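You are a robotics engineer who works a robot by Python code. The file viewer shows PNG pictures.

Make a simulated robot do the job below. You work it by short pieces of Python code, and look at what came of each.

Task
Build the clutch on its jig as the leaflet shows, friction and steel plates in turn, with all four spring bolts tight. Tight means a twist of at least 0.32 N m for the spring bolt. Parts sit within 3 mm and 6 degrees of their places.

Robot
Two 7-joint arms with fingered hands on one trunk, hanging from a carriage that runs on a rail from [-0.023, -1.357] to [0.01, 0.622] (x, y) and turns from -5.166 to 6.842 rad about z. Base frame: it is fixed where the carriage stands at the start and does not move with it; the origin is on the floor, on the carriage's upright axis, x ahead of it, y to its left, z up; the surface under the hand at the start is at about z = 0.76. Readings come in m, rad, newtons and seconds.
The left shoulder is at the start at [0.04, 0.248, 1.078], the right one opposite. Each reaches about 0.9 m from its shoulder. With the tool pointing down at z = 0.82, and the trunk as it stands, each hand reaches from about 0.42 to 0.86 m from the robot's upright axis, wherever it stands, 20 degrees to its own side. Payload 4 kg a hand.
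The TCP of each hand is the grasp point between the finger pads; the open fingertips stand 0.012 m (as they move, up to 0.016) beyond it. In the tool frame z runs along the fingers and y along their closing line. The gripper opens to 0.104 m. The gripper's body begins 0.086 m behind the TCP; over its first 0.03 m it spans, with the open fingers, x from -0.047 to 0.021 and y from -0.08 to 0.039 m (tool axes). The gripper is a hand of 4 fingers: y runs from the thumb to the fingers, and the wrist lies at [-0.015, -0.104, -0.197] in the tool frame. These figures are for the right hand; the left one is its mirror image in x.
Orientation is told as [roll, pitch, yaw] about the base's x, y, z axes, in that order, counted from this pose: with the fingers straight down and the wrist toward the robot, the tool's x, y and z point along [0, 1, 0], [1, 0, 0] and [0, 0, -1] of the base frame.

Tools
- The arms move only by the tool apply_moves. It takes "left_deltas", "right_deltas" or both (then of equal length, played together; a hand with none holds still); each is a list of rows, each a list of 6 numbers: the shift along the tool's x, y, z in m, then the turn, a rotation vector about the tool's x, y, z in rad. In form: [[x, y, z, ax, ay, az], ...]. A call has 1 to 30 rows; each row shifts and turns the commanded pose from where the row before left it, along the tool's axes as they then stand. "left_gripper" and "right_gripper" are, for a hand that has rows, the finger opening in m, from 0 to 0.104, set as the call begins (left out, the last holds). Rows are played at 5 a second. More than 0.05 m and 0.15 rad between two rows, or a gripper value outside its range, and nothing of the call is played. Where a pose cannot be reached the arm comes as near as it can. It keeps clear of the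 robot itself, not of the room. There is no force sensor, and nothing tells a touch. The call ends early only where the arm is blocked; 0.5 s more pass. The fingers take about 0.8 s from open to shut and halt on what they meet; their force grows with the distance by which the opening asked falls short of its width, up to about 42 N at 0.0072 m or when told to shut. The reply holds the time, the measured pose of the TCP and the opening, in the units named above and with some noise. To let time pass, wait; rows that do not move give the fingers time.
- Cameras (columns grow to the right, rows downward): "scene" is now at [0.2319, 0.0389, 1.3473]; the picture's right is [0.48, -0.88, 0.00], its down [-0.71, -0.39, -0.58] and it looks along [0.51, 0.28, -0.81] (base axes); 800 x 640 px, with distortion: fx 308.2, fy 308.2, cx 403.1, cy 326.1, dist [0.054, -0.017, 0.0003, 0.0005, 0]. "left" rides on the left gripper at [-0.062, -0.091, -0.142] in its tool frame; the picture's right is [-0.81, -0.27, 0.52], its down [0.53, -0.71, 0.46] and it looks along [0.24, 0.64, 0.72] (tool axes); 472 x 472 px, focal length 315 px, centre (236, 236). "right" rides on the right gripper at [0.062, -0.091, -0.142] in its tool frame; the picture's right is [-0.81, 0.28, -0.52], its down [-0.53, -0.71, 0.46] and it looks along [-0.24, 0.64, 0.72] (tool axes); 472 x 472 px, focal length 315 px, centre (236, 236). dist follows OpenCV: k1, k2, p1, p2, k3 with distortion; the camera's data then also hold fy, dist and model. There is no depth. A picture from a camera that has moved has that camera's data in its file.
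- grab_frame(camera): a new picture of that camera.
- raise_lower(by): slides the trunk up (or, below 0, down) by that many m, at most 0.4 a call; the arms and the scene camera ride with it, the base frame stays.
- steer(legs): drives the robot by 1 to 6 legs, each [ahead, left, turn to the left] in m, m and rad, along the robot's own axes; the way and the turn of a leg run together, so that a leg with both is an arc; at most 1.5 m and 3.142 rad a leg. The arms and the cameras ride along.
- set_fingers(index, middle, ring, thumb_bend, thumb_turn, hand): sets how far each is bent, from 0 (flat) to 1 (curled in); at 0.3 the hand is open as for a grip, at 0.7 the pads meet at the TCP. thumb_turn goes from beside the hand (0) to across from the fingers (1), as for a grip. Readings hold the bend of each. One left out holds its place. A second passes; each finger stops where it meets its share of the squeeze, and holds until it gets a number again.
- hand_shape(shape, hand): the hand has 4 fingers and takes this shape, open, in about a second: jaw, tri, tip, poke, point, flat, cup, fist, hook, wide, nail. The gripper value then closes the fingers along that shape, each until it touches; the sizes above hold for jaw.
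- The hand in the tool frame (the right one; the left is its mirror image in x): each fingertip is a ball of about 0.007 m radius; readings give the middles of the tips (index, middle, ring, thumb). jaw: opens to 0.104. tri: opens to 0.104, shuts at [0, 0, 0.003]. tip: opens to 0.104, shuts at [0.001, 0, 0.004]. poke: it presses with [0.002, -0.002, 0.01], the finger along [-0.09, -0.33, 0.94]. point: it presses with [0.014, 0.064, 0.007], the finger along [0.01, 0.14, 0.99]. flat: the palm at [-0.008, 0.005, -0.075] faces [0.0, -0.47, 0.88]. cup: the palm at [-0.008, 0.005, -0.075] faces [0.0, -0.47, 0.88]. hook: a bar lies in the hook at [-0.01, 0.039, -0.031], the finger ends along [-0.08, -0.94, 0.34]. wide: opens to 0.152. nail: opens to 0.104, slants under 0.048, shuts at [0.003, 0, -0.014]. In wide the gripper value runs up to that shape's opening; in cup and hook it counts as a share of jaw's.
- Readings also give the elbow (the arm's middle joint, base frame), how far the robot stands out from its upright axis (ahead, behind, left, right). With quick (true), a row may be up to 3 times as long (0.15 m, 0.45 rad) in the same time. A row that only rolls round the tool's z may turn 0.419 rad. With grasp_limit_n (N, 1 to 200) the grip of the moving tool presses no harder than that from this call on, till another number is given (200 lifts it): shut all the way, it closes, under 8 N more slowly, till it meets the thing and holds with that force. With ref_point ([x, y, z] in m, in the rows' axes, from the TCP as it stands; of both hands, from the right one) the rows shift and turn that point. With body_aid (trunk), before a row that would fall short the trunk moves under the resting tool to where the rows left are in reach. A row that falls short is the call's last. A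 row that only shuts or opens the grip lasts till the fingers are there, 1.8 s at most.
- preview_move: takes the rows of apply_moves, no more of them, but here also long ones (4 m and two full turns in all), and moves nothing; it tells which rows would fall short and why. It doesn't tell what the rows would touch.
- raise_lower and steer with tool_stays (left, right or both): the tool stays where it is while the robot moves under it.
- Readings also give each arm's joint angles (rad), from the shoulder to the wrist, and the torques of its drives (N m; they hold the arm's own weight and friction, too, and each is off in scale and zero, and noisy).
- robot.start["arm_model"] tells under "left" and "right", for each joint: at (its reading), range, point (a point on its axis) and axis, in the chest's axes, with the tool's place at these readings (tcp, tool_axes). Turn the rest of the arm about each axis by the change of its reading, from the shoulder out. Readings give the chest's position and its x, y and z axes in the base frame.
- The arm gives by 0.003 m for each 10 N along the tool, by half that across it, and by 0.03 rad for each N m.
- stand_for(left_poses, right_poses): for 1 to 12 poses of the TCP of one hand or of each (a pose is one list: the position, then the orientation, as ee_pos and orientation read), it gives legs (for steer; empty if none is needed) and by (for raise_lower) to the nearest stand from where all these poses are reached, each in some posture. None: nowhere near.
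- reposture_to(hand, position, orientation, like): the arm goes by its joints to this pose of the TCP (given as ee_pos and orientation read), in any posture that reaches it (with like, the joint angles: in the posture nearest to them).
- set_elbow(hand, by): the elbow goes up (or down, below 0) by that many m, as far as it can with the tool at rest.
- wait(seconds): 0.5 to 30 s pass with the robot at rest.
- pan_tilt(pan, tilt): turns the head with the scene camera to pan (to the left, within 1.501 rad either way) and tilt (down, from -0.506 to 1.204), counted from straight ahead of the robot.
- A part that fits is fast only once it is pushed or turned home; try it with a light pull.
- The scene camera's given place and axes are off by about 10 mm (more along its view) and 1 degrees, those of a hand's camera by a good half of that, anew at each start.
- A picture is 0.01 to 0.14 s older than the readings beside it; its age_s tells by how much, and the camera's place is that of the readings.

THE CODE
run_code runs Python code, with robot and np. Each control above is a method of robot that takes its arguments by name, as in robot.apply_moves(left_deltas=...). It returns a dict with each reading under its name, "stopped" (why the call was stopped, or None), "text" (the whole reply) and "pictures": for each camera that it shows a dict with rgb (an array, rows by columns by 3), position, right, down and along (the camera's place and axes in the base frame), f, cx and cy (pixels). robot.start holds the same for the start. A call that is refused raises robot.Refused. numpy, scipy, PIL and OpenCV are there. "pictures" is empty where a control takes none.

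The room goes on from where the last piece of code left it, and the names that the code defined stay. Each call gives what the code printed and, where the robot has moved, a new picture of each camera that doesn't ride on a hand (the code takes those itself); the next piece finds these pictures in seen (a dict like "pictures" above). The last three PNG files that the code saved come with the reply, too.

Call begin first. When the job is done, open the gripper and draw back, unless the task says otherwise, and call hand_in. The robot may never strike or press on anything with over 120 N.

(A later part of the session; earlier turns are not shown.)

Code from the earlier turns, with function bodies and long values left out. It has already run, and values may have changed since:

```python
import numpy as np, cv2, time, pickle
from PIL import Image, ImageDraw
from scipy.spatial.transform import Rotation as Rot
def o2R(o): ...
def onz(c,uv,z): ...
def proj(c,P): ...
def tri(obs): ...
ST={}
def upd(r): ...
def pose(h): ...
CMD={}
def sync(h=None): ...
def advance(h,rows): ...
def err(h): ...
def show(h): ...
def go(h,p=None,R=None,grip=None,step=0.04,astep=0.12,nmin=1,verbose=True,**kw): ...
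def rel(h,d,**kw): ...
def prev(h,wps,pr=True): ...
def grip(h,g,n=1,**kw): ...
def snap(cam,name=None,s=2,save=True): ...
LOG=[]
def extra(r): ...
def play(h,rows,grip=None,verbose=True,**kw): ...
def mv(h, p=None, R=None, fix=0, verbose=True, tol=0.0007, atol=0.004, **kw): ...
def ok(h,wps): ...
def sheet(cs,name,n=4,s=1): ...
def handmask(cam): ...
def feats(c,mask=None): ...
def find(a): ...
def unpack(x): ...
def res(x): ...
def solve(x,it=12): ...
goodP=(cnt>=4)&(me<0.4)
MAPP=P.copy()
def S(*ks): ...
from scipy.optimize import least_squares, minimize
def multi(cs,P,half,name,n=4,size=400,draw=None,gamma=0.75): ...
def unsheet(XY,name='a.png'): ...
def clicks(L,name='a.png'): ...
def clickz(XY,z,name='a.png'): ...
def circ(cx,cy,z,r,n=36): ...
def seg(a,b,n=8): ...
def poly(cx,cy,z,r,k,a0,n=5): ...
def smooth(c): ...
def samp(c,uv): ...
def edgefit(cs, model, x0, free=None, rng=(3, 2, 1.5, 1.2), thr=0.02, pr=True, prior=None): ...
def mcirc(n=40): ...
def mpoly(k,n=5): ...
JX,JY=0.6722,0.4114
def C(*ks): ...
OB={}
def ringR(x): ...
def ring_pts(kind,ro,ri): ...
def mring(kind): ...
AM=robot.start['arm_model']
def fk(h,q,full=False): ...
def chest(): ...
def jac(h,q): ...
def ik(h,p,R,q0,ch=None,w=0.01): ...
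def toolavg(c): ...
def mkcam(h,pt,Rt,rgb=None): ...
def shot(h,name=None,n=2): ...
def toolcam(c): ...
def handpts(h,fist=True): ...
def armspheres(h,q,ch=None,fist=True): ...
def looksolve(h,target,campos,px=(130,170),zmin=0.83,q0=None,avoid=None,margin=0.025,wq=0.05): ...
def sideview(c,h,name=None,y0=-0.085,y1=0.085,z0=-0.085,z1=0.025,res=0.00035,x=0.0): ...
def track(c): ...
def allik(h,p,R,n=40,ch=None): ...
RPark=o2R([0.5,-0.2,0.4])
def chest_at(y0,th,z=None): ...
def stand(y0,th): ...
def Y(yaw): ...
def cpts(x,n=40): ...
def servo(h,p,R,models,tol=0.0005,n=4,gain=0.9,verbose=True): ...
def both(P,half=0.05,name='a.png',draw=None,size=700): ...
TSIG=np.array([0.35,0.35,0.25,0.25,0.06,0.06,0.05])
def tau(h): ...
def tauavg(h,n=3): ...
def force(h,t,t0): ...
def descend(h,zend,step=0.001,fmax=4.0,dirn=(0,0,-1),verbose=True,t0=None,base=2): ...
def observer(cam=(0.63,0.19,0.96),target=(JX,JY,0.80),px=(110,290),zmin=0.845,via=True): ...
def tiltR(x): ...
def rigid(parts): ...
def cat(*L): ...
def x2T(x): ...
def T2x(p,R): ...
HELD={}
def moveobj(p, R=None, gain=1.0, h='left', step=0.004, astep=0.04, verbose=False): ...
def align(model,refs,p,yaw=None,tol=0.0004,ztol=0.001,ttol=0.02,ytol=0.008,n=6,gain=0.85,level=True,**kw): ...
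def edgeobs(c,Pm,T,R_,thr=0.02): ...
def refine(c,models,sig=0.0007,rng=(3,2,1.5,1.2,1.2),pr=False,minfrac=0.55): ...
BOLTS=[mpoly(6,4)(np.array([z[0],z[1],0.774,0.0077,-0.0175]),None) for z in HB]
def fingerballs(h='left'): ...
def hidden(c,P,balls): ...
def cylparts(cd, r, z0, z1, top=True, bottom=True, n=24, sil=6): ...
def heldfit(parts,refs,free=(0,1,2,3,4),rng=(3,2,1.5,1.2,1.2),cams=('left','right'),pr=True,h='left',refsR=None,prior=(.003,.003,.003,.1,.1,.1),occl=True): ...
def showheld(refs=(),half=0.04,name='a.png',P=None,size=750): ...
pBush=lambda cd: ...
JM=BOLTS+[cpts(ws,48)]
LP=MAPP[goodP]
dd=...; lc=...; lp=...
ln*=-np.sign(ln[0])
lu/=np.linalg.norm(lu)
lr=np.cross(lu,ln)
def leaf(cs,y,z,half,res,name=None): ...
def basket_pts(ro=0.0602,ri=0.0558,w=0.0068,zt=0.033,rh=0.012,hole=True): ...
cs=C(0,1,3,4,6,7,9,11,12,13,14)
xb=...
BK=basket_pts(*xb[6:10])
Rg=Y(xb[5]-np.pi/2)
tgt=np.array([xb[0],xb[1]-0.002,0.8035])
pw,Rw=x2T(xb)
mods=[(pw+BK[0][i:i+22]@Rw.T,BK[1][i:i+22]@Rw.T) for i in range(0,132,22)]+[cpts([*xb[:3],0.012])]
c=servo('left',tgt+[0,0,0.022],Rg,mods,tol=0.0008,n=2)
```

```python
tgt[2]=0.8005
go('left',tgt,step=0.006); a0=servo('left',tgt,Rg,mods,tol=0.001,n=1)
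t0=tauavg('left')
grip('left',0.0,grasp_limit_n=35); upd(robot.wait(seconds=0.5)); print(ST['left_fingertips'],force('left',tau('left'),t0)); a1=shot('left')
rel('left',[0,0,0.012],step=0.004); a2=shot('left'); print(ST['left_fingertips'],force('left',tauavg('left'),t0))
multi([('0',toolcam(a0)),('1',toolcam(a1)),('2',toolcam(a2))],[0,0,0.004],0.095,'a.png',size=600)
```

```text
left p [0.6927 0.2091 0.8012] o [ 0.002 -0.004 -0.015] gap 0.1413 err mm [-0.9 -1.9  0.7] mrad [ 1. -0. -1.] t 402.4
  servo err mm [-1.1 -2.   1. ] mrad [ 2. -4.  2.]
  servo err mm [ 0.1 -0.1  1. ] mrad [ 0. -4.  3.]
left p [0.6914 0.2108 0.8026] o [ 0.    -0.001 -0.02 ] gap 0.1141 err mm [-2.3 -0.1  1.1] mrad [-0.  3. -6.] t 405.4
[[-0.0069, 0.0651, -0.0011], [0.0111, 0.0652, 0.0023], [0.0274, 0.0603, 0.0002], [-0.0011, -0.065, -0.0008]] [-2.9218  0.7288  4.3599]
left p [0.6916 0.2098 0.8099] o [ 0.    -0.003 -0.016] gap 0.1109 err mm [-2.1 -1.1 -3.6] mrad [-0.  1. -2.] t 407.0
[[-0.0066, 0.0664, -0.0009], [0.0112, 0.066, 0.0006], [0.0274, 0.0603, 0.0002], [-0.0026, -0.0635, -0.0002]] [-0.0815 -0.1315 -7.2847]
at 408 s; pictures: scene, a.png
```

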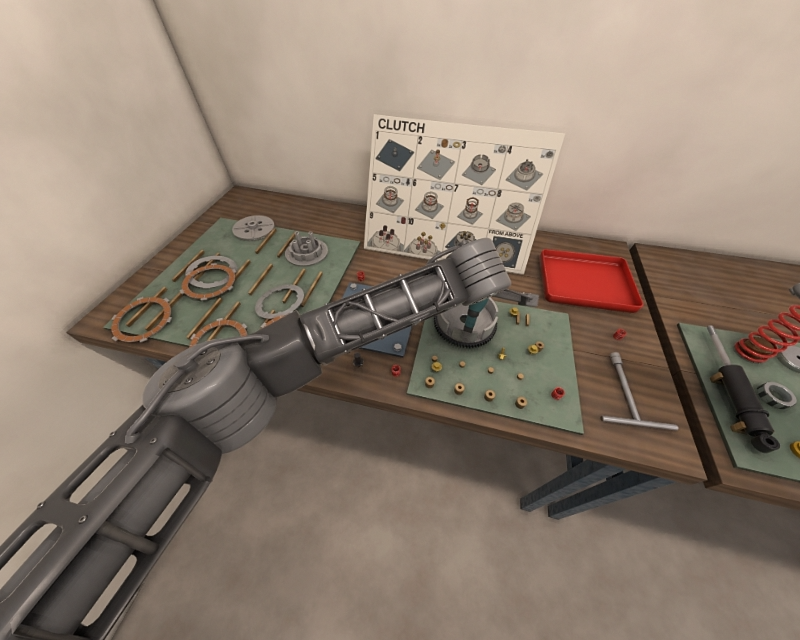

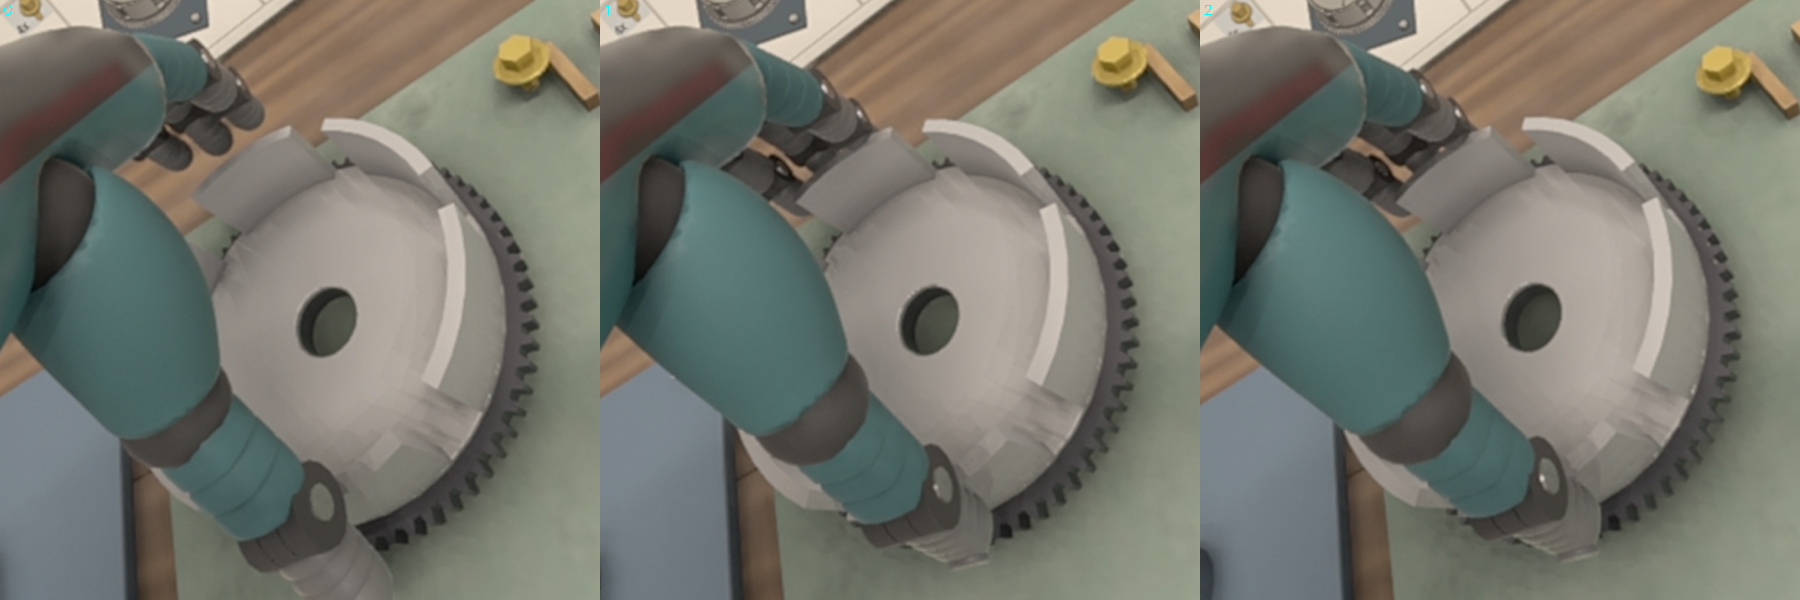

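```python
rel('left',[0,0,0.065],step=0.012); print(ST['left_fingertips'])
mv('left',[JX,JY,0.876],step=0.02); print(ST['left_fingertips'])
observer(cam=(0.60,0.17,0.97),target=(JX,JY,0.81),px=(120,290),zmin=0.85)
pBask=lambda cd: BK
p,R=a0['tool']; HELD['T']=(R.T@(xb[:3]-p)+[0,0.001,0],R.T@tiltR(xb))
x=heldfit(pBask,BOLTS,free=range(6),rng=(5,4,3,2,1.5,1.2)); x=heldfit(pBask,BOLTS,free=range(6)); showheld(BOLTS,0.1,P=[JX,JY,0.84])
print(ST['right_ee_pos'])
```

```text
left p [0.6932 0.2107 0.8766] o [ 0.    -0.005 -0.016] gap 0.1109 err mm [-0.5 -0.2 -1.9] mrad [-0. -1. -2.] t 409.5
[[-0.0068, 0.064, -0.0008], [0.0104, 0.0633, 0.0019], [0.0271, 0.0601, -0.0005], [0.0, -0.0644, -0.0012]]
left p [0.6714 0.4126 0.8775] o [ 0.    -0.005 -0.014] gap 0.0 err mm [-0.8  1.2  1.5] mrad [-0. -1. -0.] t 412.2
[[-0.0045, 0.004, 0.0038], [0.0098, 0.0017, 0.0032], [0.0284, 0.0069, 0.0009], [0.001, -0.0019, 0.0019]]
look p [0.7038 0.2952 0.8838] o [ 0.363  -0.5661  0.9299] cam [0.6  0.17 0.97] px [120. 290.] q [ 1.21  0.28 -0.94  1.    1.9  -0.86 -0.63] cost 0.0
right p [0.7065 0.2981 0.8859] o [ 0.362 -0.565  0.932] gap 0.0001 err mm [2.7 2.9 2.1] mrad [-1. -0.  2.] t 416.0
  obj [0.6723 0.4156 0.8535 0.0105 0.0493 1.6295] in hand [ 4.5 -0.2 24.2] [[1, 3], [0, 1, 2]]
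  obj [0.6721 0.416  0.8528 0.0097 0.0635 1.6464] in hand [ 4.4 -0.4 25. ] [[1, 3], [0, 1, 2]]
[0.7065, 0.2981, 0.8859]
at 417 s; pictures: scene, a.png
```

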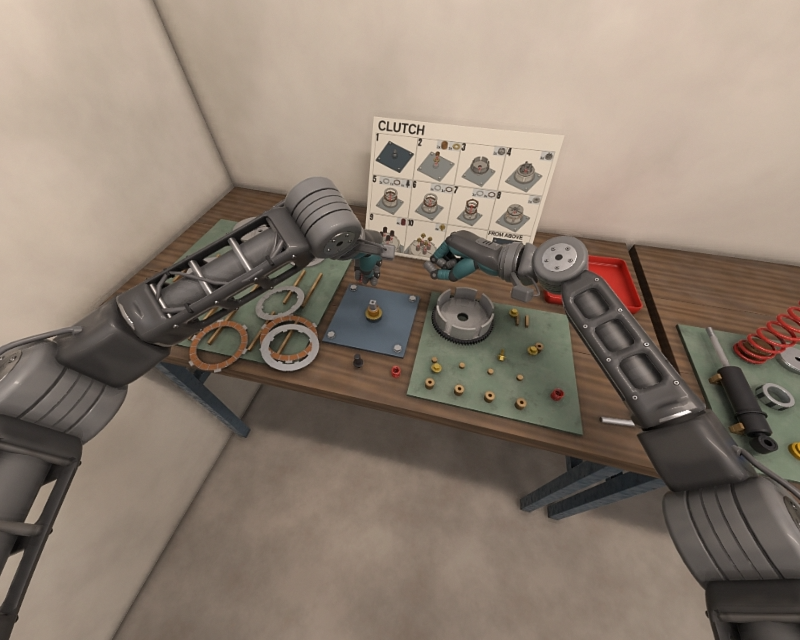

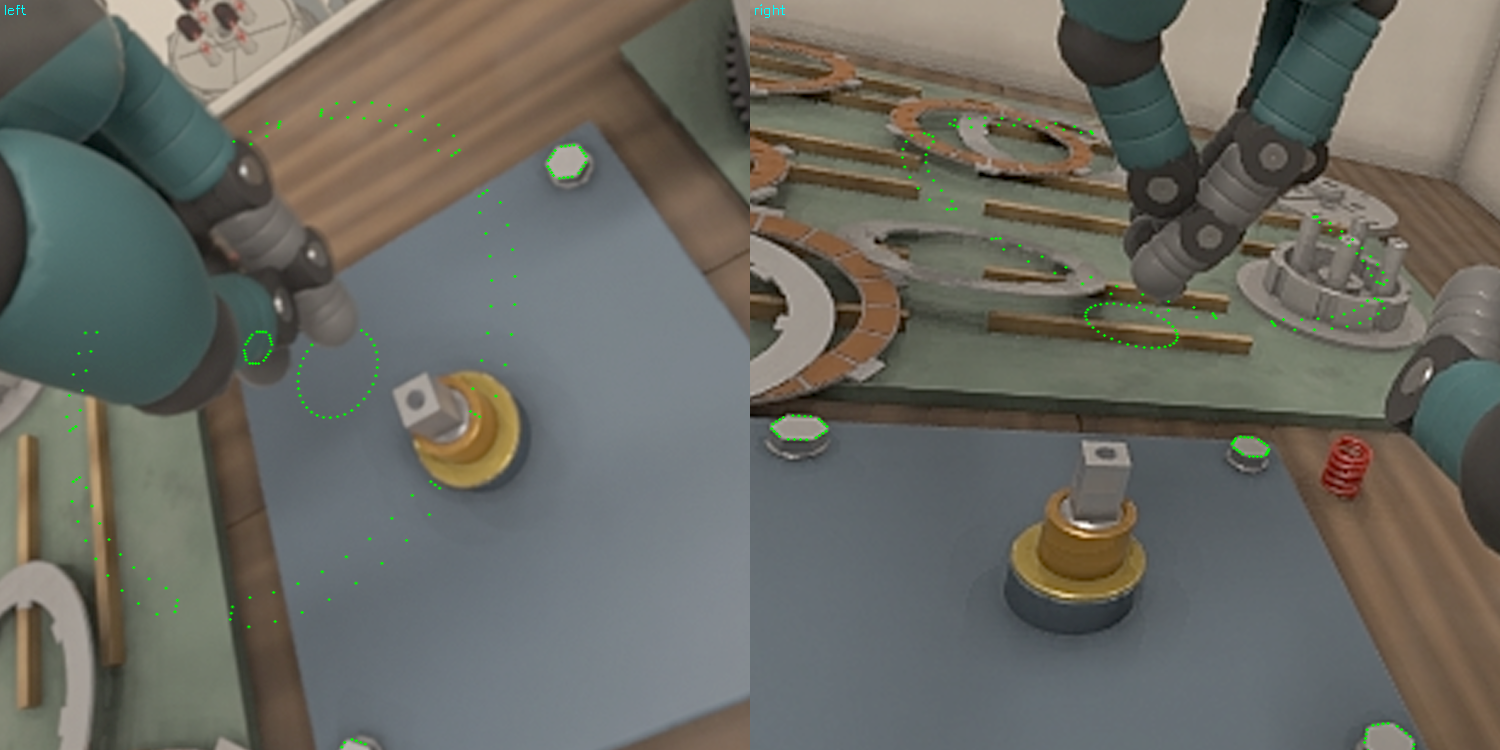

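```python
mv('right',[0.62,0.10,0.97],o2R([0.2,-0.1,0.4])); r1=shot('right')
mv('right',[0.58,0.12,0.94],o2R([0,0,0.0])); r2=shot('right')
mv('right',[0.58,-0.12,1.02],RPark)
upd(robot.hand_shape(shape='wide',hand='left')); grip('left',0.14,grasp_limit_n=200)
mv('left',[0.66,0.27,0.90],Y(-0.3)); l1=shot('left')
xb2=edgefit([r1,r2,l1],rigid(BK),xb[:6],free=[0,1,5],rng=(10,8,6,4,3,2,1.5,1)); xb2=edgefit([r1,r2,l1],rigid(BK),xb2,rng=(2,1.5,1))
multi([('r1',r1),('r2',r2),('l',l1)],[0.66,0.18,0.78],0.14,'a.png',size=640,draw=[rigid(BK)(xb2,None)[0]]+[circ(*OB[k],12) for k in('boltA','boltB','boltC')])
for L in LOG[-45:]:
    if 404<L['time_s']<413: print(L['time_s'],L['left_ee_pos'],L['left_finger_gap'],L['left_bend'],L['left_joint torques'])
```

```text
right p [0.6159 0.0991 0.9641] o [ 0.205 -0.095  0.396] gap 0.0001 err mm [-4.1 -0.9 -5.9] mrad [ 3.  7. -4.] t 419.6
right p [0.5825 0.1206 0.9431] o [ 0.    -0.006 -0.004] gap 0.0001 err mm [2.5 0.6 3.1] mrad [-0. -6. -4.] t 420.8
right p [ 0.5807 -0.1167  1.0215] o [ 0.495 -0.197  0.407] gap 0.0001 err mm [0.7 3.3 1.5] mrad [-6.  1.  6.] t 423.1
left p [0.6728 0.4116 0.8778] o [ 0.    -0.005 -0.014] gap 0.1408 err mm [0.6 0.2 1.8] mrad [-0. -1. -0.] t 425.1
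left p [0.6599 0.2685 0.9019] o [ 0.001  0.008 -0.296] gap 0.14 err mm [-0.1 -1.5  1.9] mrad [3. 7. 4.] t 426.6
fit [0.7063 0.2187 0.7787 0.     0.     1.6086] n 482 med 0.26
fit [ 0.7065  0.2187  0.7784 -0.0014 -0.0039  1.6084] n 482 med 0.25
405.4 [0.6914, 0.2108, 0.8026] 0.1141 [0.27, 0.27, 0.3, 0.19, 0.97] [19.98, -1.03, 6.95, 1.74, -0.51, 0.43, 0.24]
407.0 [0.6916, 0.2098, 0.8099] 0.1109 [0.26, 0.27, 0.3, 0.36, 0.96] [26.52, -1.48, 10.2, 3.78, -1.18, 1.01, 0.29]
407.4 [0.6916, 0.2097, 0.8101] 0.1109 [0.26, 0.27, 0.29, 0.36, 0.97] [26.32, -1.38, 10.25, 3.26, -1.11, 0.94, 0.23]
407.8 [0.6916, 0.2097, 0.81] 0.111 [0.26, 0.27, 0.29, 0.36, 0.97] [26.24, -1.66, 10.21, 3.17, -1.1, 0.94, 0.23]
409.5 [0.6932, 0.2107, 0.8766] 0.1109 [0.28, 0.27, 0.3, 0.36, 0.97] [26.4, -1.15, 9.82, 3.17, -1.22, 0.92, 0.29]
412.2 [0.6714, 0.4126, 0.8775] 0.0 [0.7, 0.71, 0.7, 0.7, 1.0] [20.72, -0.36, 8.92, 1.67, -0.44, 0.45, 0.12]
at 427 s; pictures: scene, a.png
```

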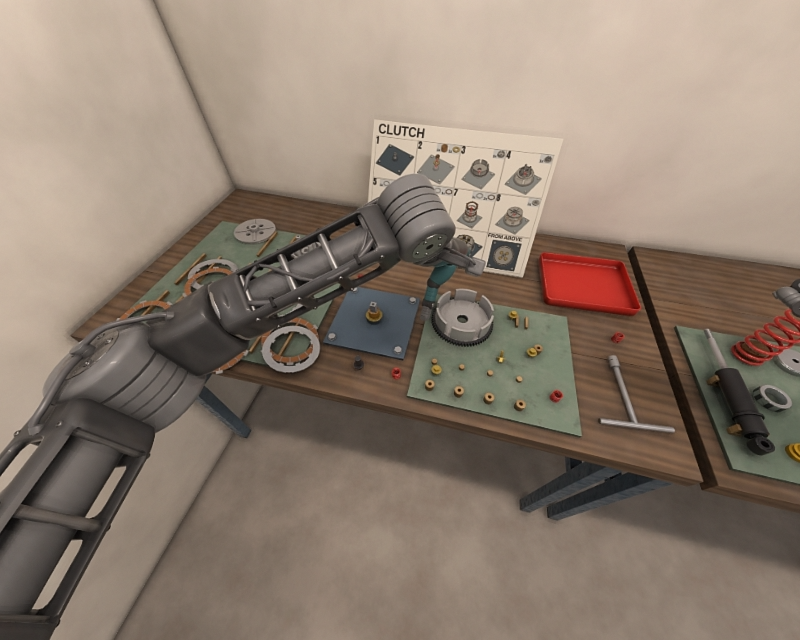

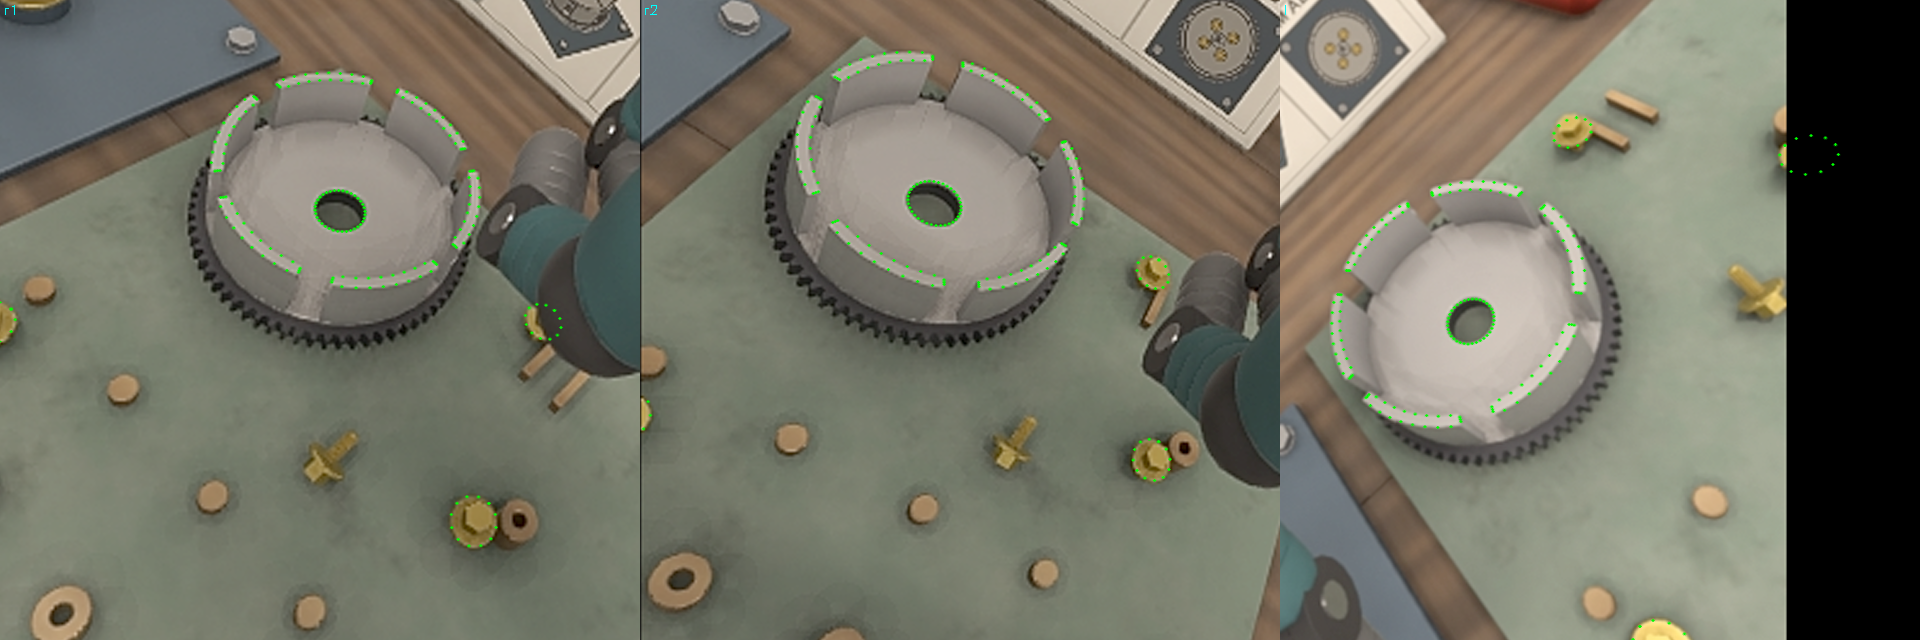

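```python
xb=xb2.copy(); xb[3:5]=0
upd(robot.hand_shape(shape='tri',hand='left')); grip('left',0.066,grasp_limit_n=200); upd(robot.wait(seconds=0.5)); print(ST['left_fingertips'])
Rg=Y(xb[5]-np.pi/2); tgt=np.array([xb[0],xb[1],0.7955])
mv('left',tgt+[0,0,0.06],Rg); mv('left',tgt+[0,0,0.005],Rg,step=0.012)
pw,Rw=x2T(xb); mods=[(pw+BK[0][i:i+22]@Rw.T,BK[1][i:i+22]@Rw.T) for i in range(0,132,22)]+[cpts([*xb[:3],0.012])]
a0=servo('left',tgt,Rg,mods,tol=0.0008,n=2)
t0=tauavg('left')
for g in (0.078,0.086,0.094):
    grip('left',g,n=3); print(ST['left_fingertips'],ST['left_bend'],force('left',tau('left'),t0))
a1=shot('left')
multi([('0',toolcam(a0)),('1',toolcam(a1))],[0,0,0.004],0.085,'a.png',size=700)
```

```text
left p [0.6599 0.268  0.9018] o [ 0.001  0.006 -0.296] gap 0.0675 err mm [-0.1 -2.   1.8] mrad [3. 5. 4.] t 428.5
[[-0.0091, 0.0394, 0.0034], [0.0095, 0.041, 0.004], [0.0249, -0.0071, -0.055], [-0.0005, -0.0407, 0.0031]]
left p [0.7055 0.2228 0.8525] o [0.004 0.004 0.037] gap 0.067 err mm [-1.   4.1 -3. ] mrad [ 4.  4. -1.] t 430.2
left p [0.708  0.2164 0.809 ] o [-0.002 -0.026  0.035] gap 0.0671 err mm [ 1.5 -2.3  8.5] mrad [ -1. -26.  -3.] t 431.7
  servo err mm [ 1.7 -1.8 12.9] mrad [ -1. -25.  -2.]
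  servo err mm [ 3.7 -1.3 12.1] mrad [  2. -44.   3.]
  servo err mm [ 2.7 -1.7 11.9] mrad [  0. -36.   2.]
left p [0.7057 0.2166 0.7944] o [0.    0.007 0.032] gap 0.0729 err mm [ -3.5  -0.4 -13. ] mrad [-0. 43. -7.] t 435.9
[[-0.0092, 0.0455, 0.0048], [0.007, 0.0419, 0.0046], [0.0249, -0.0071, -0.055], [0.0, -0.0361, 0.0039]] [0.4, 0.43, 0.95, 0.41, 1.0] [  4.0408  -5.1459 -25.2398]
left p [0.7058 0.2153 0.793 ] o [-0.001  0.012  0.026] gap 0.083 err mm [ -3.4  -1.7 -14.4] mrad [ -1.  48. -13.] t 437.2
[[-0.0091, 0.0499, 0.0037], [0.0083, 0.0422, 0.0042], [0.0249, -0.0071, -0.055], [0.0002, -0.0376, 0.0047]] [0.37, 0.43, 0.95, 0.33, 1.0] [  3.576   -7.9252 -27.3071]
left p [0.7037 0.2153 0.7933] o [0.001 0.016 0.022] gap 0.0895 err mm [ -5.5  -1.7 -14.1] mrad [  1.  52. -17.] t 443.1
Traceback (most recent call last):
  File "code63", line 10, in <module>
    grip('left',g,n=3); print(ST['left_fingertips'],ST['left_bend'],force('left',tau('left'),t0))
    ~~~~^^^^^^^^^^^^^^
RuntimeError: far off
at 443 s; pictures: scene
```

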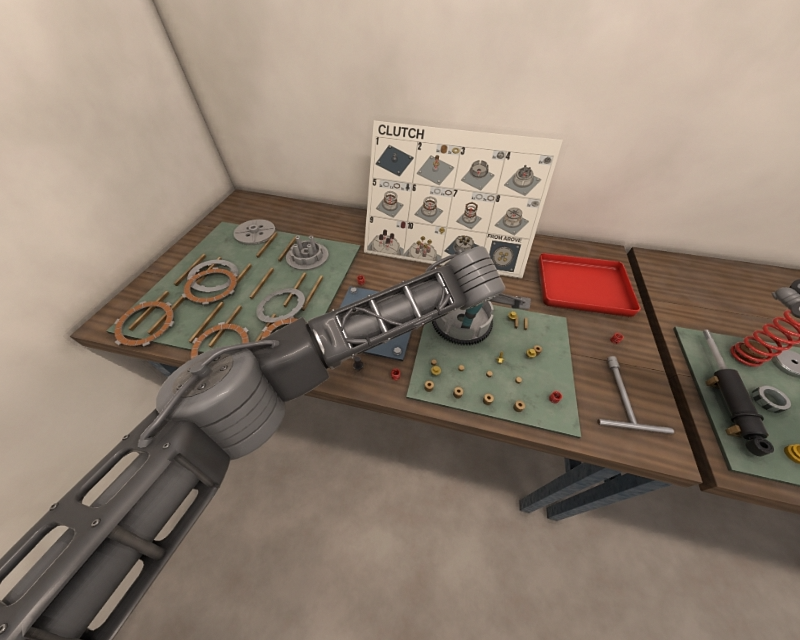

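```python
print(ST['left_fingertips'],ST['left_bend'],ST['left_joint torques'])
for L in LOG[-12:]: print(L['time_s'],L['left_ee_pos'],L['left_orientation'],L['left_finger_gap'],L['left_joint torques'])
a1=shot('left')
xn=edgefit([a1],rigid(BK),xb,free=[0,1,5],rng=(6,4,3,2,1.5,1))
multi([('0',a0),('1',a1)],xb[:3]+[0,0,0.02],0.09,'a.png',size=750,draw=[rigid(BK)(xn,None)[0]])
```

```text
[[-0.0086, 0.0536, 0.0042], [0.009, 0.0445, 0.0054], [0.0249, -0.0071, -0.055], [-0.0012, -0.0405, 0.0057]] [0.34, 0.41, 0.95, 0.34, 0.95] [6.99, 1.67, 0.74, -2.34, 1.11, -0.92, 0.36]
425.1 [0.6728, 0.4116, 0.8778] [0.0, -0.005, -0.014] 0.1408 [20.25, 0.17, 9.45, 1.62, -0.51, 0.52, 0.18]
426.6 [0.6599, 0.2685, 0.9019] [0.001, 0.008, -0.296] 0.14 [20.55, -0.57, 9.27, 1.85, -0.43, 0.68, 0.18]
428.5 [0.6599, 0.268, 0.9018] [0.001, 0.006, -0.296] 0.0675 [21.04, -0.64, 8.9, 1.5, -0.4, 0.61, 0.15]
430.2 [0.7055, 0.2228, 0.8525] [0.004, 0.004, 0.037] 0.067 [21.52, -1.07, 7.34, 2.51, -0.59, 0.56, 0.18]
431.7 [0.708, 0.2164, 0.809] [-0.002, -0.026, 0.035] 0.0671 [15.13, -0.97, 4.8, 1.21, 0.5, 0.15, 0.14]
432.8 [0.7097, 0.2181, 0.8083] [-0.001, -0.043, 0.042] 0.0661 [2.03, -0.2, -0.58, -2.41, 2.48, -0.75, 0.1]
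433.9 [0.7097, 0.2168, 0.8074] [-0.002, -0.036, 0.038] 0.0671 [-8.3, 0.5, -5.96, -4.97, 4.09, -1.16, -0.01]
434.2 [0.7098, 0.217, 0.8073] [-0.003, -0.037, 0.04] 0.0671 [-8.44, 0.4, -5.78, -5.01, 4.13, -1.19, 0.05]
434.6 [0.7099, 0.217, 0.8074] [-0.001, -0.037, 0.04] 0.0671 [-7.88, 0.26, -5.64, -5.25, 4.26, -1.22, -0.07]
435.9 [0.7057, 0.2166, 0.7944] [0.0, 0.007, 0.032] 0.0729 [6.57, -0.11, 1.03, -1.61, 1.97, -0.96, 0.05]
437.2 [0.7058, 0.2153, 0.793] [-0.001, 0.012, 0.026] 0.083 [8.04, 0.75, 1.36, -2.65, 1.36, -1.37, 0.25]
443.1 [0.7037, 0.2153, 0.7933] [0.001, 0.016, 0.022] 0.0895 [6.99, 1.67, 0.74, -2.34, 1.11, -0.92, 0.36]
fit [0.7066 0.2209 0.7784 0.     0.     1.671 ] n 73 med 0.54
at 443 s; pictures: a.png
```

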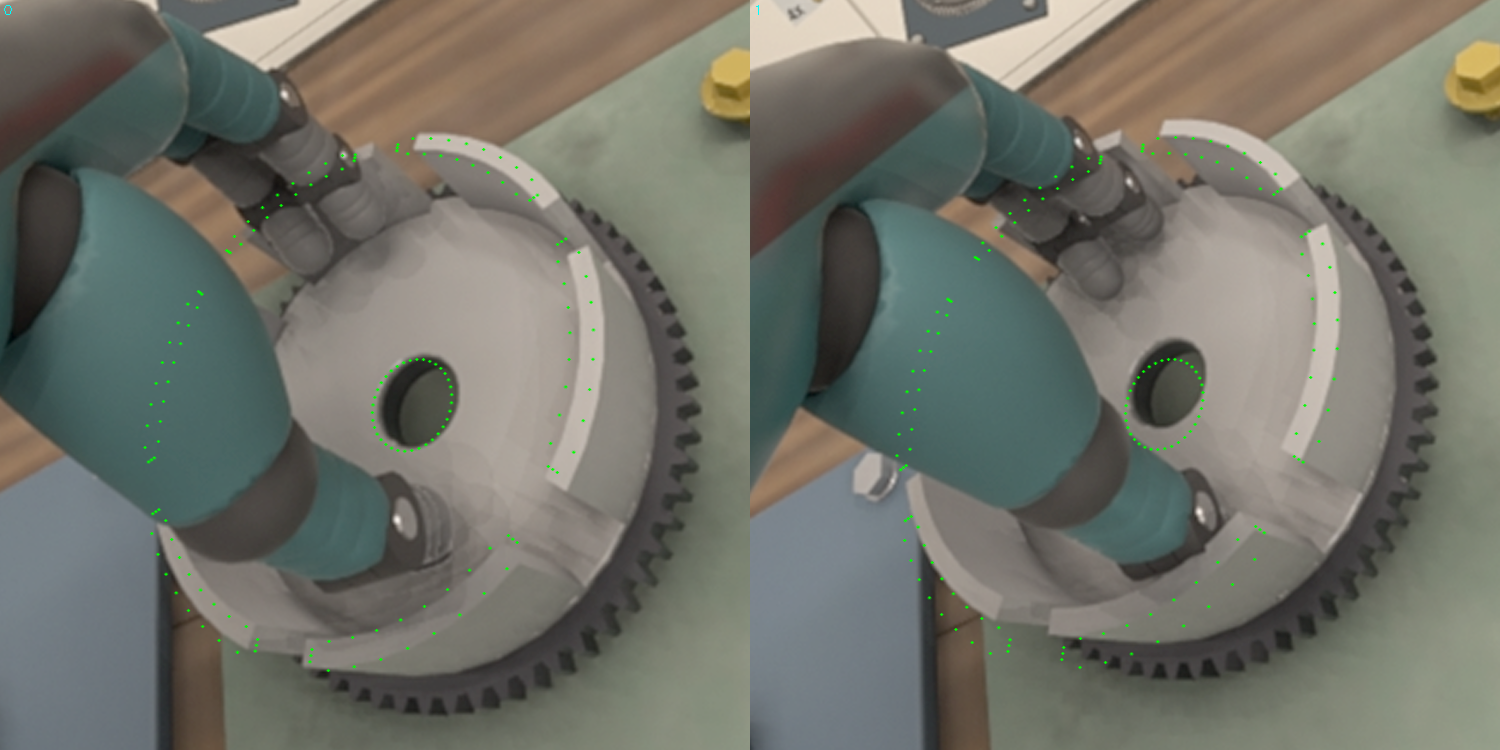

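```python
t0=np.array([21.3,-1.0,7.4,2.3,-0.55,0.55,0.18])
for i in range(8):
    rel('left',[0,0,0.002],verbose=False); F=force('left',tau('left'),t0); print(pose('left')[0],np.round(F,1),ST['left_finger_gap'],ST['left_fingertips'][0],ST['left_fingertips'][1],ST['left_fingertips'][3])
    if F[2]<2: break
sync('left')
lib11=r'''
def gravfeat(h,q):
    # regressors of the arm's own weight: first moments of each link
    p,R,ax,pt=fk(h,q,True); m=AM[h]; Rs=[];Rc=np.eye(3)
    for i in range(7):
        a=np.array(m['axis'][i]);Rc=Rc@Rot.from_rotvec(a/np.linalg.norm(a)*(q[i]-m['at'][i])).as_matrix();Rs.append(Rc)
    Fm=np.zeros((7,21));g=np.array([0,0,1.])
    for j in range(7):
        for k in range(j,7): Fm[j,3*k:3*k+3]=np.cross(g,ax[j])@Rs[k]
    return Fm
def servo(h,p,R,models,tol=0.0005,n=4,gain=0.9,verbose=True,fmax=6):
    p=np.array(p,float); t0=tau(h)
    for i in range(n+1):
        c=refine(shot(h),models); e=p-c['tool'][0]; er=Rot.from_matrix(R@c['tool'][1].T).as_rotvec()
        F=fext(h)
        if verbose: print('  servo err mm',np.round(-e*1000,1),'mrad',np.round(-er*1000),'F',np.round(F,1))
        if F[2]>fmax or np.linalg.norm(F[:2])>1.5*fmax: raise RuntimeError('contact in servo')
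        if (np.linalg.norm(e[:2])<tol and abs(e[2])<1.5*tol and np.linalg.norm(er)<0.008) or i==n: break
        CMD[h]=(c['tool'][0].copy(),c['tool'][1].copy())
        go(h,c['tool'][0]+e*gain,R if np.linalg.norm(er)>0.006 else c['tool'][1],verbose=False,step=0.005)
    CMD[h]=(c['tool'][0].copy(),c['tool'][1].copy())
    return c
def gravtau(h,q):
    Fm=gravfeat(h,q); w,sc,off=GRAV[h]; return (Fm@w)*sc+off
def fext(h,t=None): return force(h,tau(h) if t is None else t,gravtau(h,ST[h+'_joint angles']))
'''
open('lib11.py','w').write(lib11); exec(lib11)
GRAV={}
for h in ('left','right'):
    D=[L for L in LOG if not(h=='left' and (404<L['time_s']<411 or L['time_s']>431))]
    seen_q=set();Fs=[];Ts=[]
    for L in D:
        k=tuple(np.round(L[h+'_joint angles'],2))
        if k in seen_q: continue
        seen_q.add(k);Fs.append(gravfeat(h,L[h+'_joint angles']));Ts.append(L[h+'_joint torques'])
    Fs=np.array(Fs);Ts=np.array(Ts)
    f=lambda y:np.concatenate([((((Fs@y[:21])*(1+y[21:28])+y[28:])-Ts)/TSIG).ravel(),y[21:28]/0.05,y[28:]/TSIG/2,y[:21]/50])
    y=least_squares(f,np.zeros(35),loss='soft_l1').x; GRAV[h]=(y[:21],1+y[21:28],y[28:])
    print(h,len(Ts),np.round(1+y[21:28],2),np.round(y[28:],2),'res',np.round(((Fs@y[:21])*(1+y[21:28])+y[28:]-Ts).std(0),2))
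print(fext('left'),fext('right'))
```

```text
[0.7038 0.2153 0.7934] [ 1.6 -1.5 20.8] 0.0889 [-0.0086, 0.0536, 0.0042] [0.009, 0.0445, 0.0054] [-0.0012, -0.0405, 0.0057]
[0.7036 0.2149 0.7932] [ 2.1 -3.3 15.6] 0.0902 [-0.0086, 0.0536, 0.0042] [0.009, 0.0445, 0.0054] [-0.0012, -0.0405, 0.0057]
[0.7037 0.2153 0.793 ] [ 0.4 -3.1 14.9] 0.0902 [-0.0086, 0.0536, 0.0042] [0.0099, 0.0451, 0.0046] [0.0001, -0.0392, 0.0063]
[0.7046 0.2154 0.7941] [ 1.4 -2.4 10.7] 0.0903 [-0.0086, 0.0536, 0.0042] [0.0099, 0.0451, 0.0046] [0.0011, -0.0403, 0.0062]
[0.7048 0.2159 0.7946] [ 1.8 -2.3  9.5] 0.0919 [-0.0086, 0.0536, 0.0042] [0.0088, 0.0469, 0.0053] [0.0022, -0.0406, 0.0063]
[0.7047 0.2175 0.7957] [ 2.1 -2.1  6.3] 0.0947 [-0.0086, 0.0536, 0.0042] [0.0079, 0.0491, 0.0059] [0.0022, -0.0393, 0.0065]
[0.7033 0.2177 0.7963] [ 5.  -3.2  2. ] 0.0944 [-0.0086, 0.0536, 0.0042] [0.0084, 0.0498, 0.0057] [0.0006, -0.0391, 0.0059]
left 168 [1.   0.96 1.01 1.04 0.99 0.99 1.  ] [-0.06 -0.49  0.18 -0.21  0.01  0.06  0.09] res [0.39 0.38 0.25 0.24 0.07 0.07 0.04]
right 73 [0.91 1.03 0.99 1.01 0.99 1.03 1.  ] [-0.02 -0.71  0.05 -0.52 -0.04 -0.02 -0.02] res [0.32 0.38 0.14 0.21 0.06 0.07 0.03]
[ 4.0158 -2.9845  2.9084] [ 0.197   0.1008 -0.2867]
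at 448 s; pictures: scene
```

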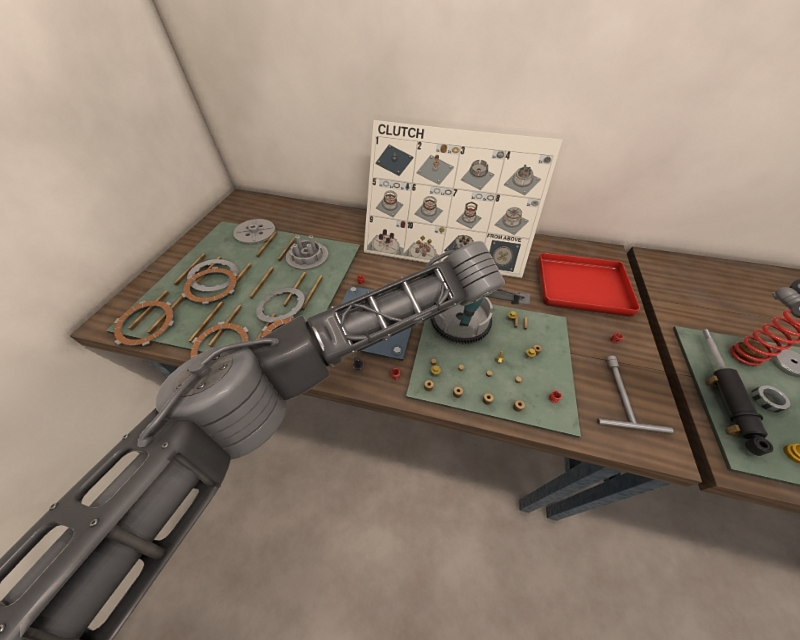

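```python
a0=shot('left')
for i in range(5):
    rel('left',[0,0,0.002],verbose=False); print(pose('left')[0],np.round(fext('left'),1),ST['left_finger_gap'],ST['left_fingertips'][0],ST['left_fingertips'][1],ST['left_fingertips'][3])
a1=shot('left'); upd(robot.wait(seconds=4)); a2=shot('left'); print(np.round(fext('left'),1),ST['left_fingertips'])
multi([('0',toolcam(a0)),('1',toolcam(a1)),('2',toolcam(a2))],[0,0,0.004],0.085,'a.png',size=600)
```

```text
[0.7034 0.2183 0.7975] [ 3.4 -2.   2.3] 0.0942 [-0.0086, 0.0536, 0.0042] [0.0089, 0.0501, 0.0065] [0.0008, -0.0379, 0.0061]
[0.7038 0.2185 0.7976] [ 4.5 -1.6 -2. ] 0.0931 [-0.0086, 0.0536, 0.0042] [0.0091, 0.0485, 0.0049] [0.0021, -0.0391, 0.0062]
[0.7025 0.2206 0.7984] [ 2.4 -1.5 -4.1] 0.0924 [-0.0086, 0.0536, 0.0042] [0.0091, 0.0485, 0.0049] [0.0021, -0.0391, 0.0062]
[0.7023 0.2197 0.7993] [ 1.  -0.3 -7.2] 0.0931 [-0.0086, 0.0536, 0.0042] [0.0088, 0.0487, 0.0068] [0.0014, -0.0396, 0.0055]
[0.7018 0.2206 0.8005] [-0.1 -0.2 -7.1] 0.0926 [-0.0086, 0.0536, 0.0042] [0.0088, 0.0487, 0.0068] [0.0015, -0.0403, 0.0061]
[ 1.2  0.6 -2.7] [[-0.0086, 0.0536, 0.0042], [0.0088, 0.0487, 0.0068], [0.0249, -0.0071, -0.055], [-0.0012, -0.0399, 0.0056]]
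at 455 s; pictures: scene, a.png
```

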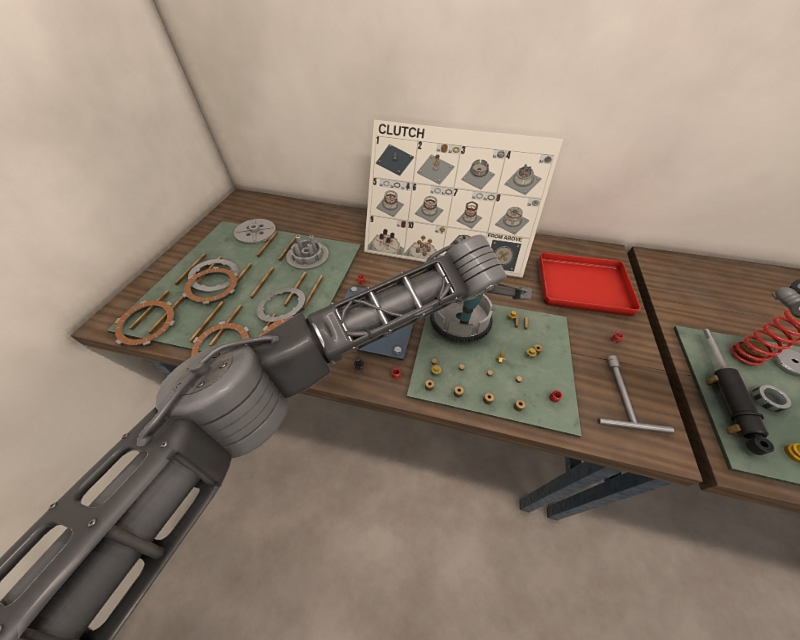

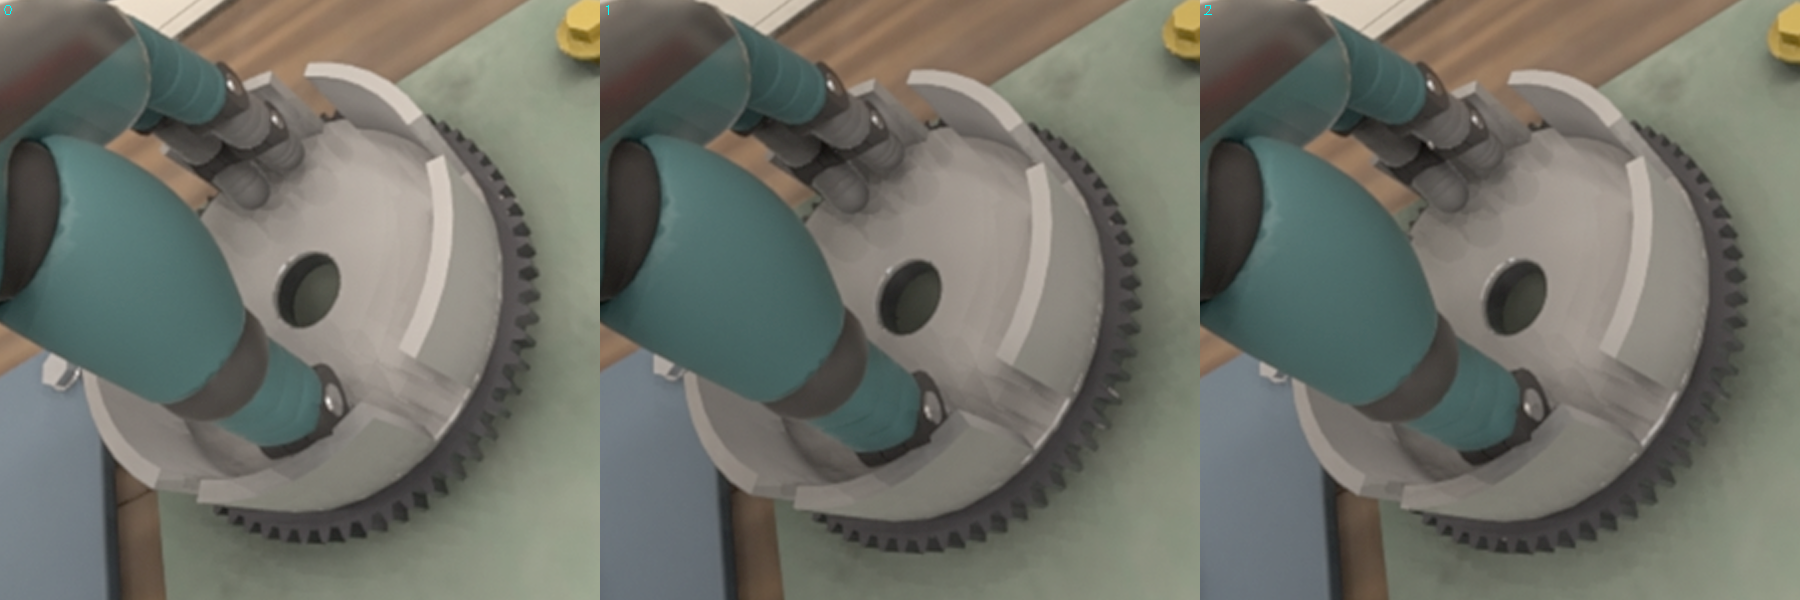

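```python
def inhand(parts,x0,free=range(6),rng=(4,3,2,1.5,1.2),pr=False):
    c=toolcam(shot('left')); Fl=np.diag([1,-1,-1.])
    c=mkcam('left',np.zeros(3),Fl,c['rgb'])   # frame with z up
    return edgefit([c],rigid(parts),x0,free=list(free),rng=rng,pr=pr,prior=(.01,.01,.01,.2,.2,.2)),c
rel('left',[0,0,-0.002],verbose=False); grip('left',0.104,n=3); print(ST['left_fingertips'],fext('left'))
Fl=np.diag([1,-1,-1.]); p,R=pose('left'); Rb=Fl@R.T@tiltR(xb)
x0=T2x(Fl@R.T@(np.array([0.7085,0.2187,0.7785])-p),Rb)
vis=np.r_[44:110,132:168]; BV=(BK[0][vis],BK[1][vis])
x0,c=inhand(BV,x0,rng=(10,8,6,4,3,2,1.5,1.2),pr=True)
multi([('0',c)],[0,0,0],0.085,'a.png',size=700,draw=[rigid(BV)(x0,c)[0]])
```

```text
left p [0.7034 0.2187 0.8018] o [0.    0.05  0.032] gap 0.0987 err mm [ 0.1  1.  -2.5] mrad [ 1. 13.  6.] t 461.7
[[-0.0076, 0.0558, 0.0038], [0.0089, 0.0528, 0.006], [0.0249, -0.0071, -0.055], [0.0017, -0.0383, 0.0056]] [ 0.735  -0.1139  0.7799]
fit [ 0.0022 -0.008  -0.0172 -0.0192 -0.0061 -0.0186] n 74 med 0.28
at 462 s; pictures: scene, a.png
```

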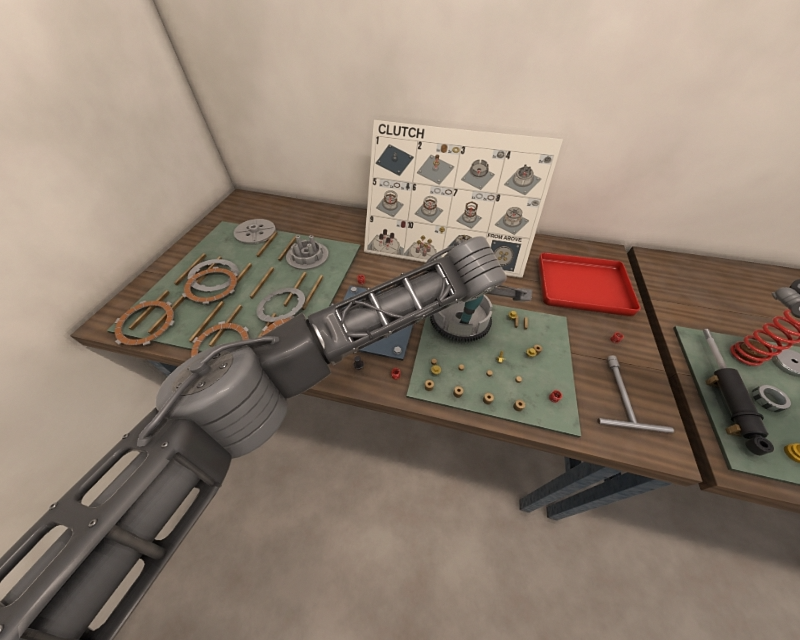

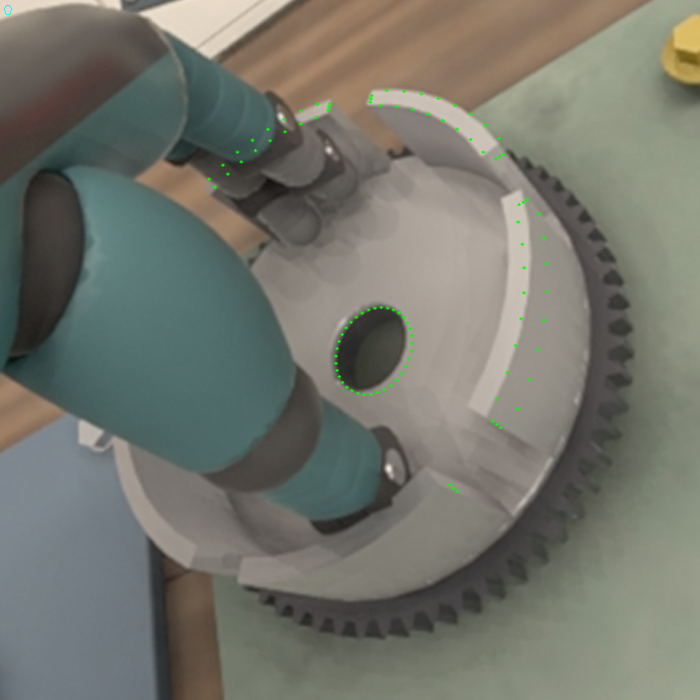

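```python
grip('left',0.06); upd(robot.wait(seconds=0.5)); print(fext('left'))
sync('left'); rel('left',[0,0,0.07],step=0.01)
upd(robot.hand_shape(shape='wide',hand='left')); grip('left',0.14,grasp_limit_n=200)
mv('left',[0.66,0.27,0.90],Y(-0.3)); l1=shot('left')
p,R,q=looksolve('right',[0.705,0.22,0.81],[0.66,-0.02,0.91],px=(120,280),zmin=0.83,q0=[1.19,0.06,-0.83,0.65,1.8,-0.89,-0.4],wq=0.02)
if ok('right',[([0.64,-0.05,0.96],R),(p,R)]): mv('right',[0.64,-0.05,0.96],R); mv('right',p,R)
r1=shot('right')
xb2=edgefit([r1,l1],rigid(BK),[0.7085,0.2187,0.7787,0,0,1.61],free=[0,1,5],rng=(10,8,6,4,3,2,1.5,1)); xb2=edgefit([r1,l1],rigid(BK),xb2,rng=(2,1.5,1))
multi([('r1',r1),('l',l1)],[0.705,0.22,0.79],0.1,'a.png',size=700,draw=[rigid(BK)(xb2,None)[0]])
```

```text
left p [0.7022 0.2181 0.8012] o [0.    0.062 0.032] gap 0.0453 err mm [-1.1  0.4 -3.1] mrad [ 0. 25.  6.] t 462.6
[ 0.8543  0.0988 -0.3267]
left p [0.7021 0.217  0.8717] o [-0.002  0.062  0.032] gap 0.059 err mm [ 0.2 -2.6  0. ] mrad [0. 0. 0.] t 464.9
left p [0.7022 0.2171 0.8716] o [-0.002  0.062  0.032] gap 0.1398 err mm [ 0.3 -2.5 -0.1] mrad [0. 0. 0.] t 466.9
left p [0.6599 0.2721 0.8986] o [ 0.     0.    -0.297] gap 0.1411 err mm [-0.1  2.1 -1.4] mrad [ 0. -0.  3.] t 468.0
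look p [0.7459 0.1131 0.8315] o [ 0.7029 -0.5329  0.65  ] cam [ 0.649  -0.0175  0.9176] px [116. 278.] q [ 1.21  0.3  -0.67  0.44  2.06 -1.22 -0.9 ] cost 0.04
right p [ 0.6416 -0.0543  0.9596] o [ 0.712 -0.538  0.645] gap 0.0001 err mm [ 1.6 -4.3 -0.4] mrad [ 9.  1. -0.] t 469.5
right p [0.7464 0.1149 0.8307] o [ 0.703 -0.53   0.645] gap 0.0001 err mm [ 0.5  1.8 -0.8] mrad [-2.  2. -5.] t 471.8
fit [0.7117 0.2234 0.7787 0.     0.     1.5564] n 314 med 0.23
fit [ 0.7115  0.2233  0.7789 -0.0023  0.0021  1.5558] n 317 med 0.2
at 472 s; pictures: scene, a.png
```

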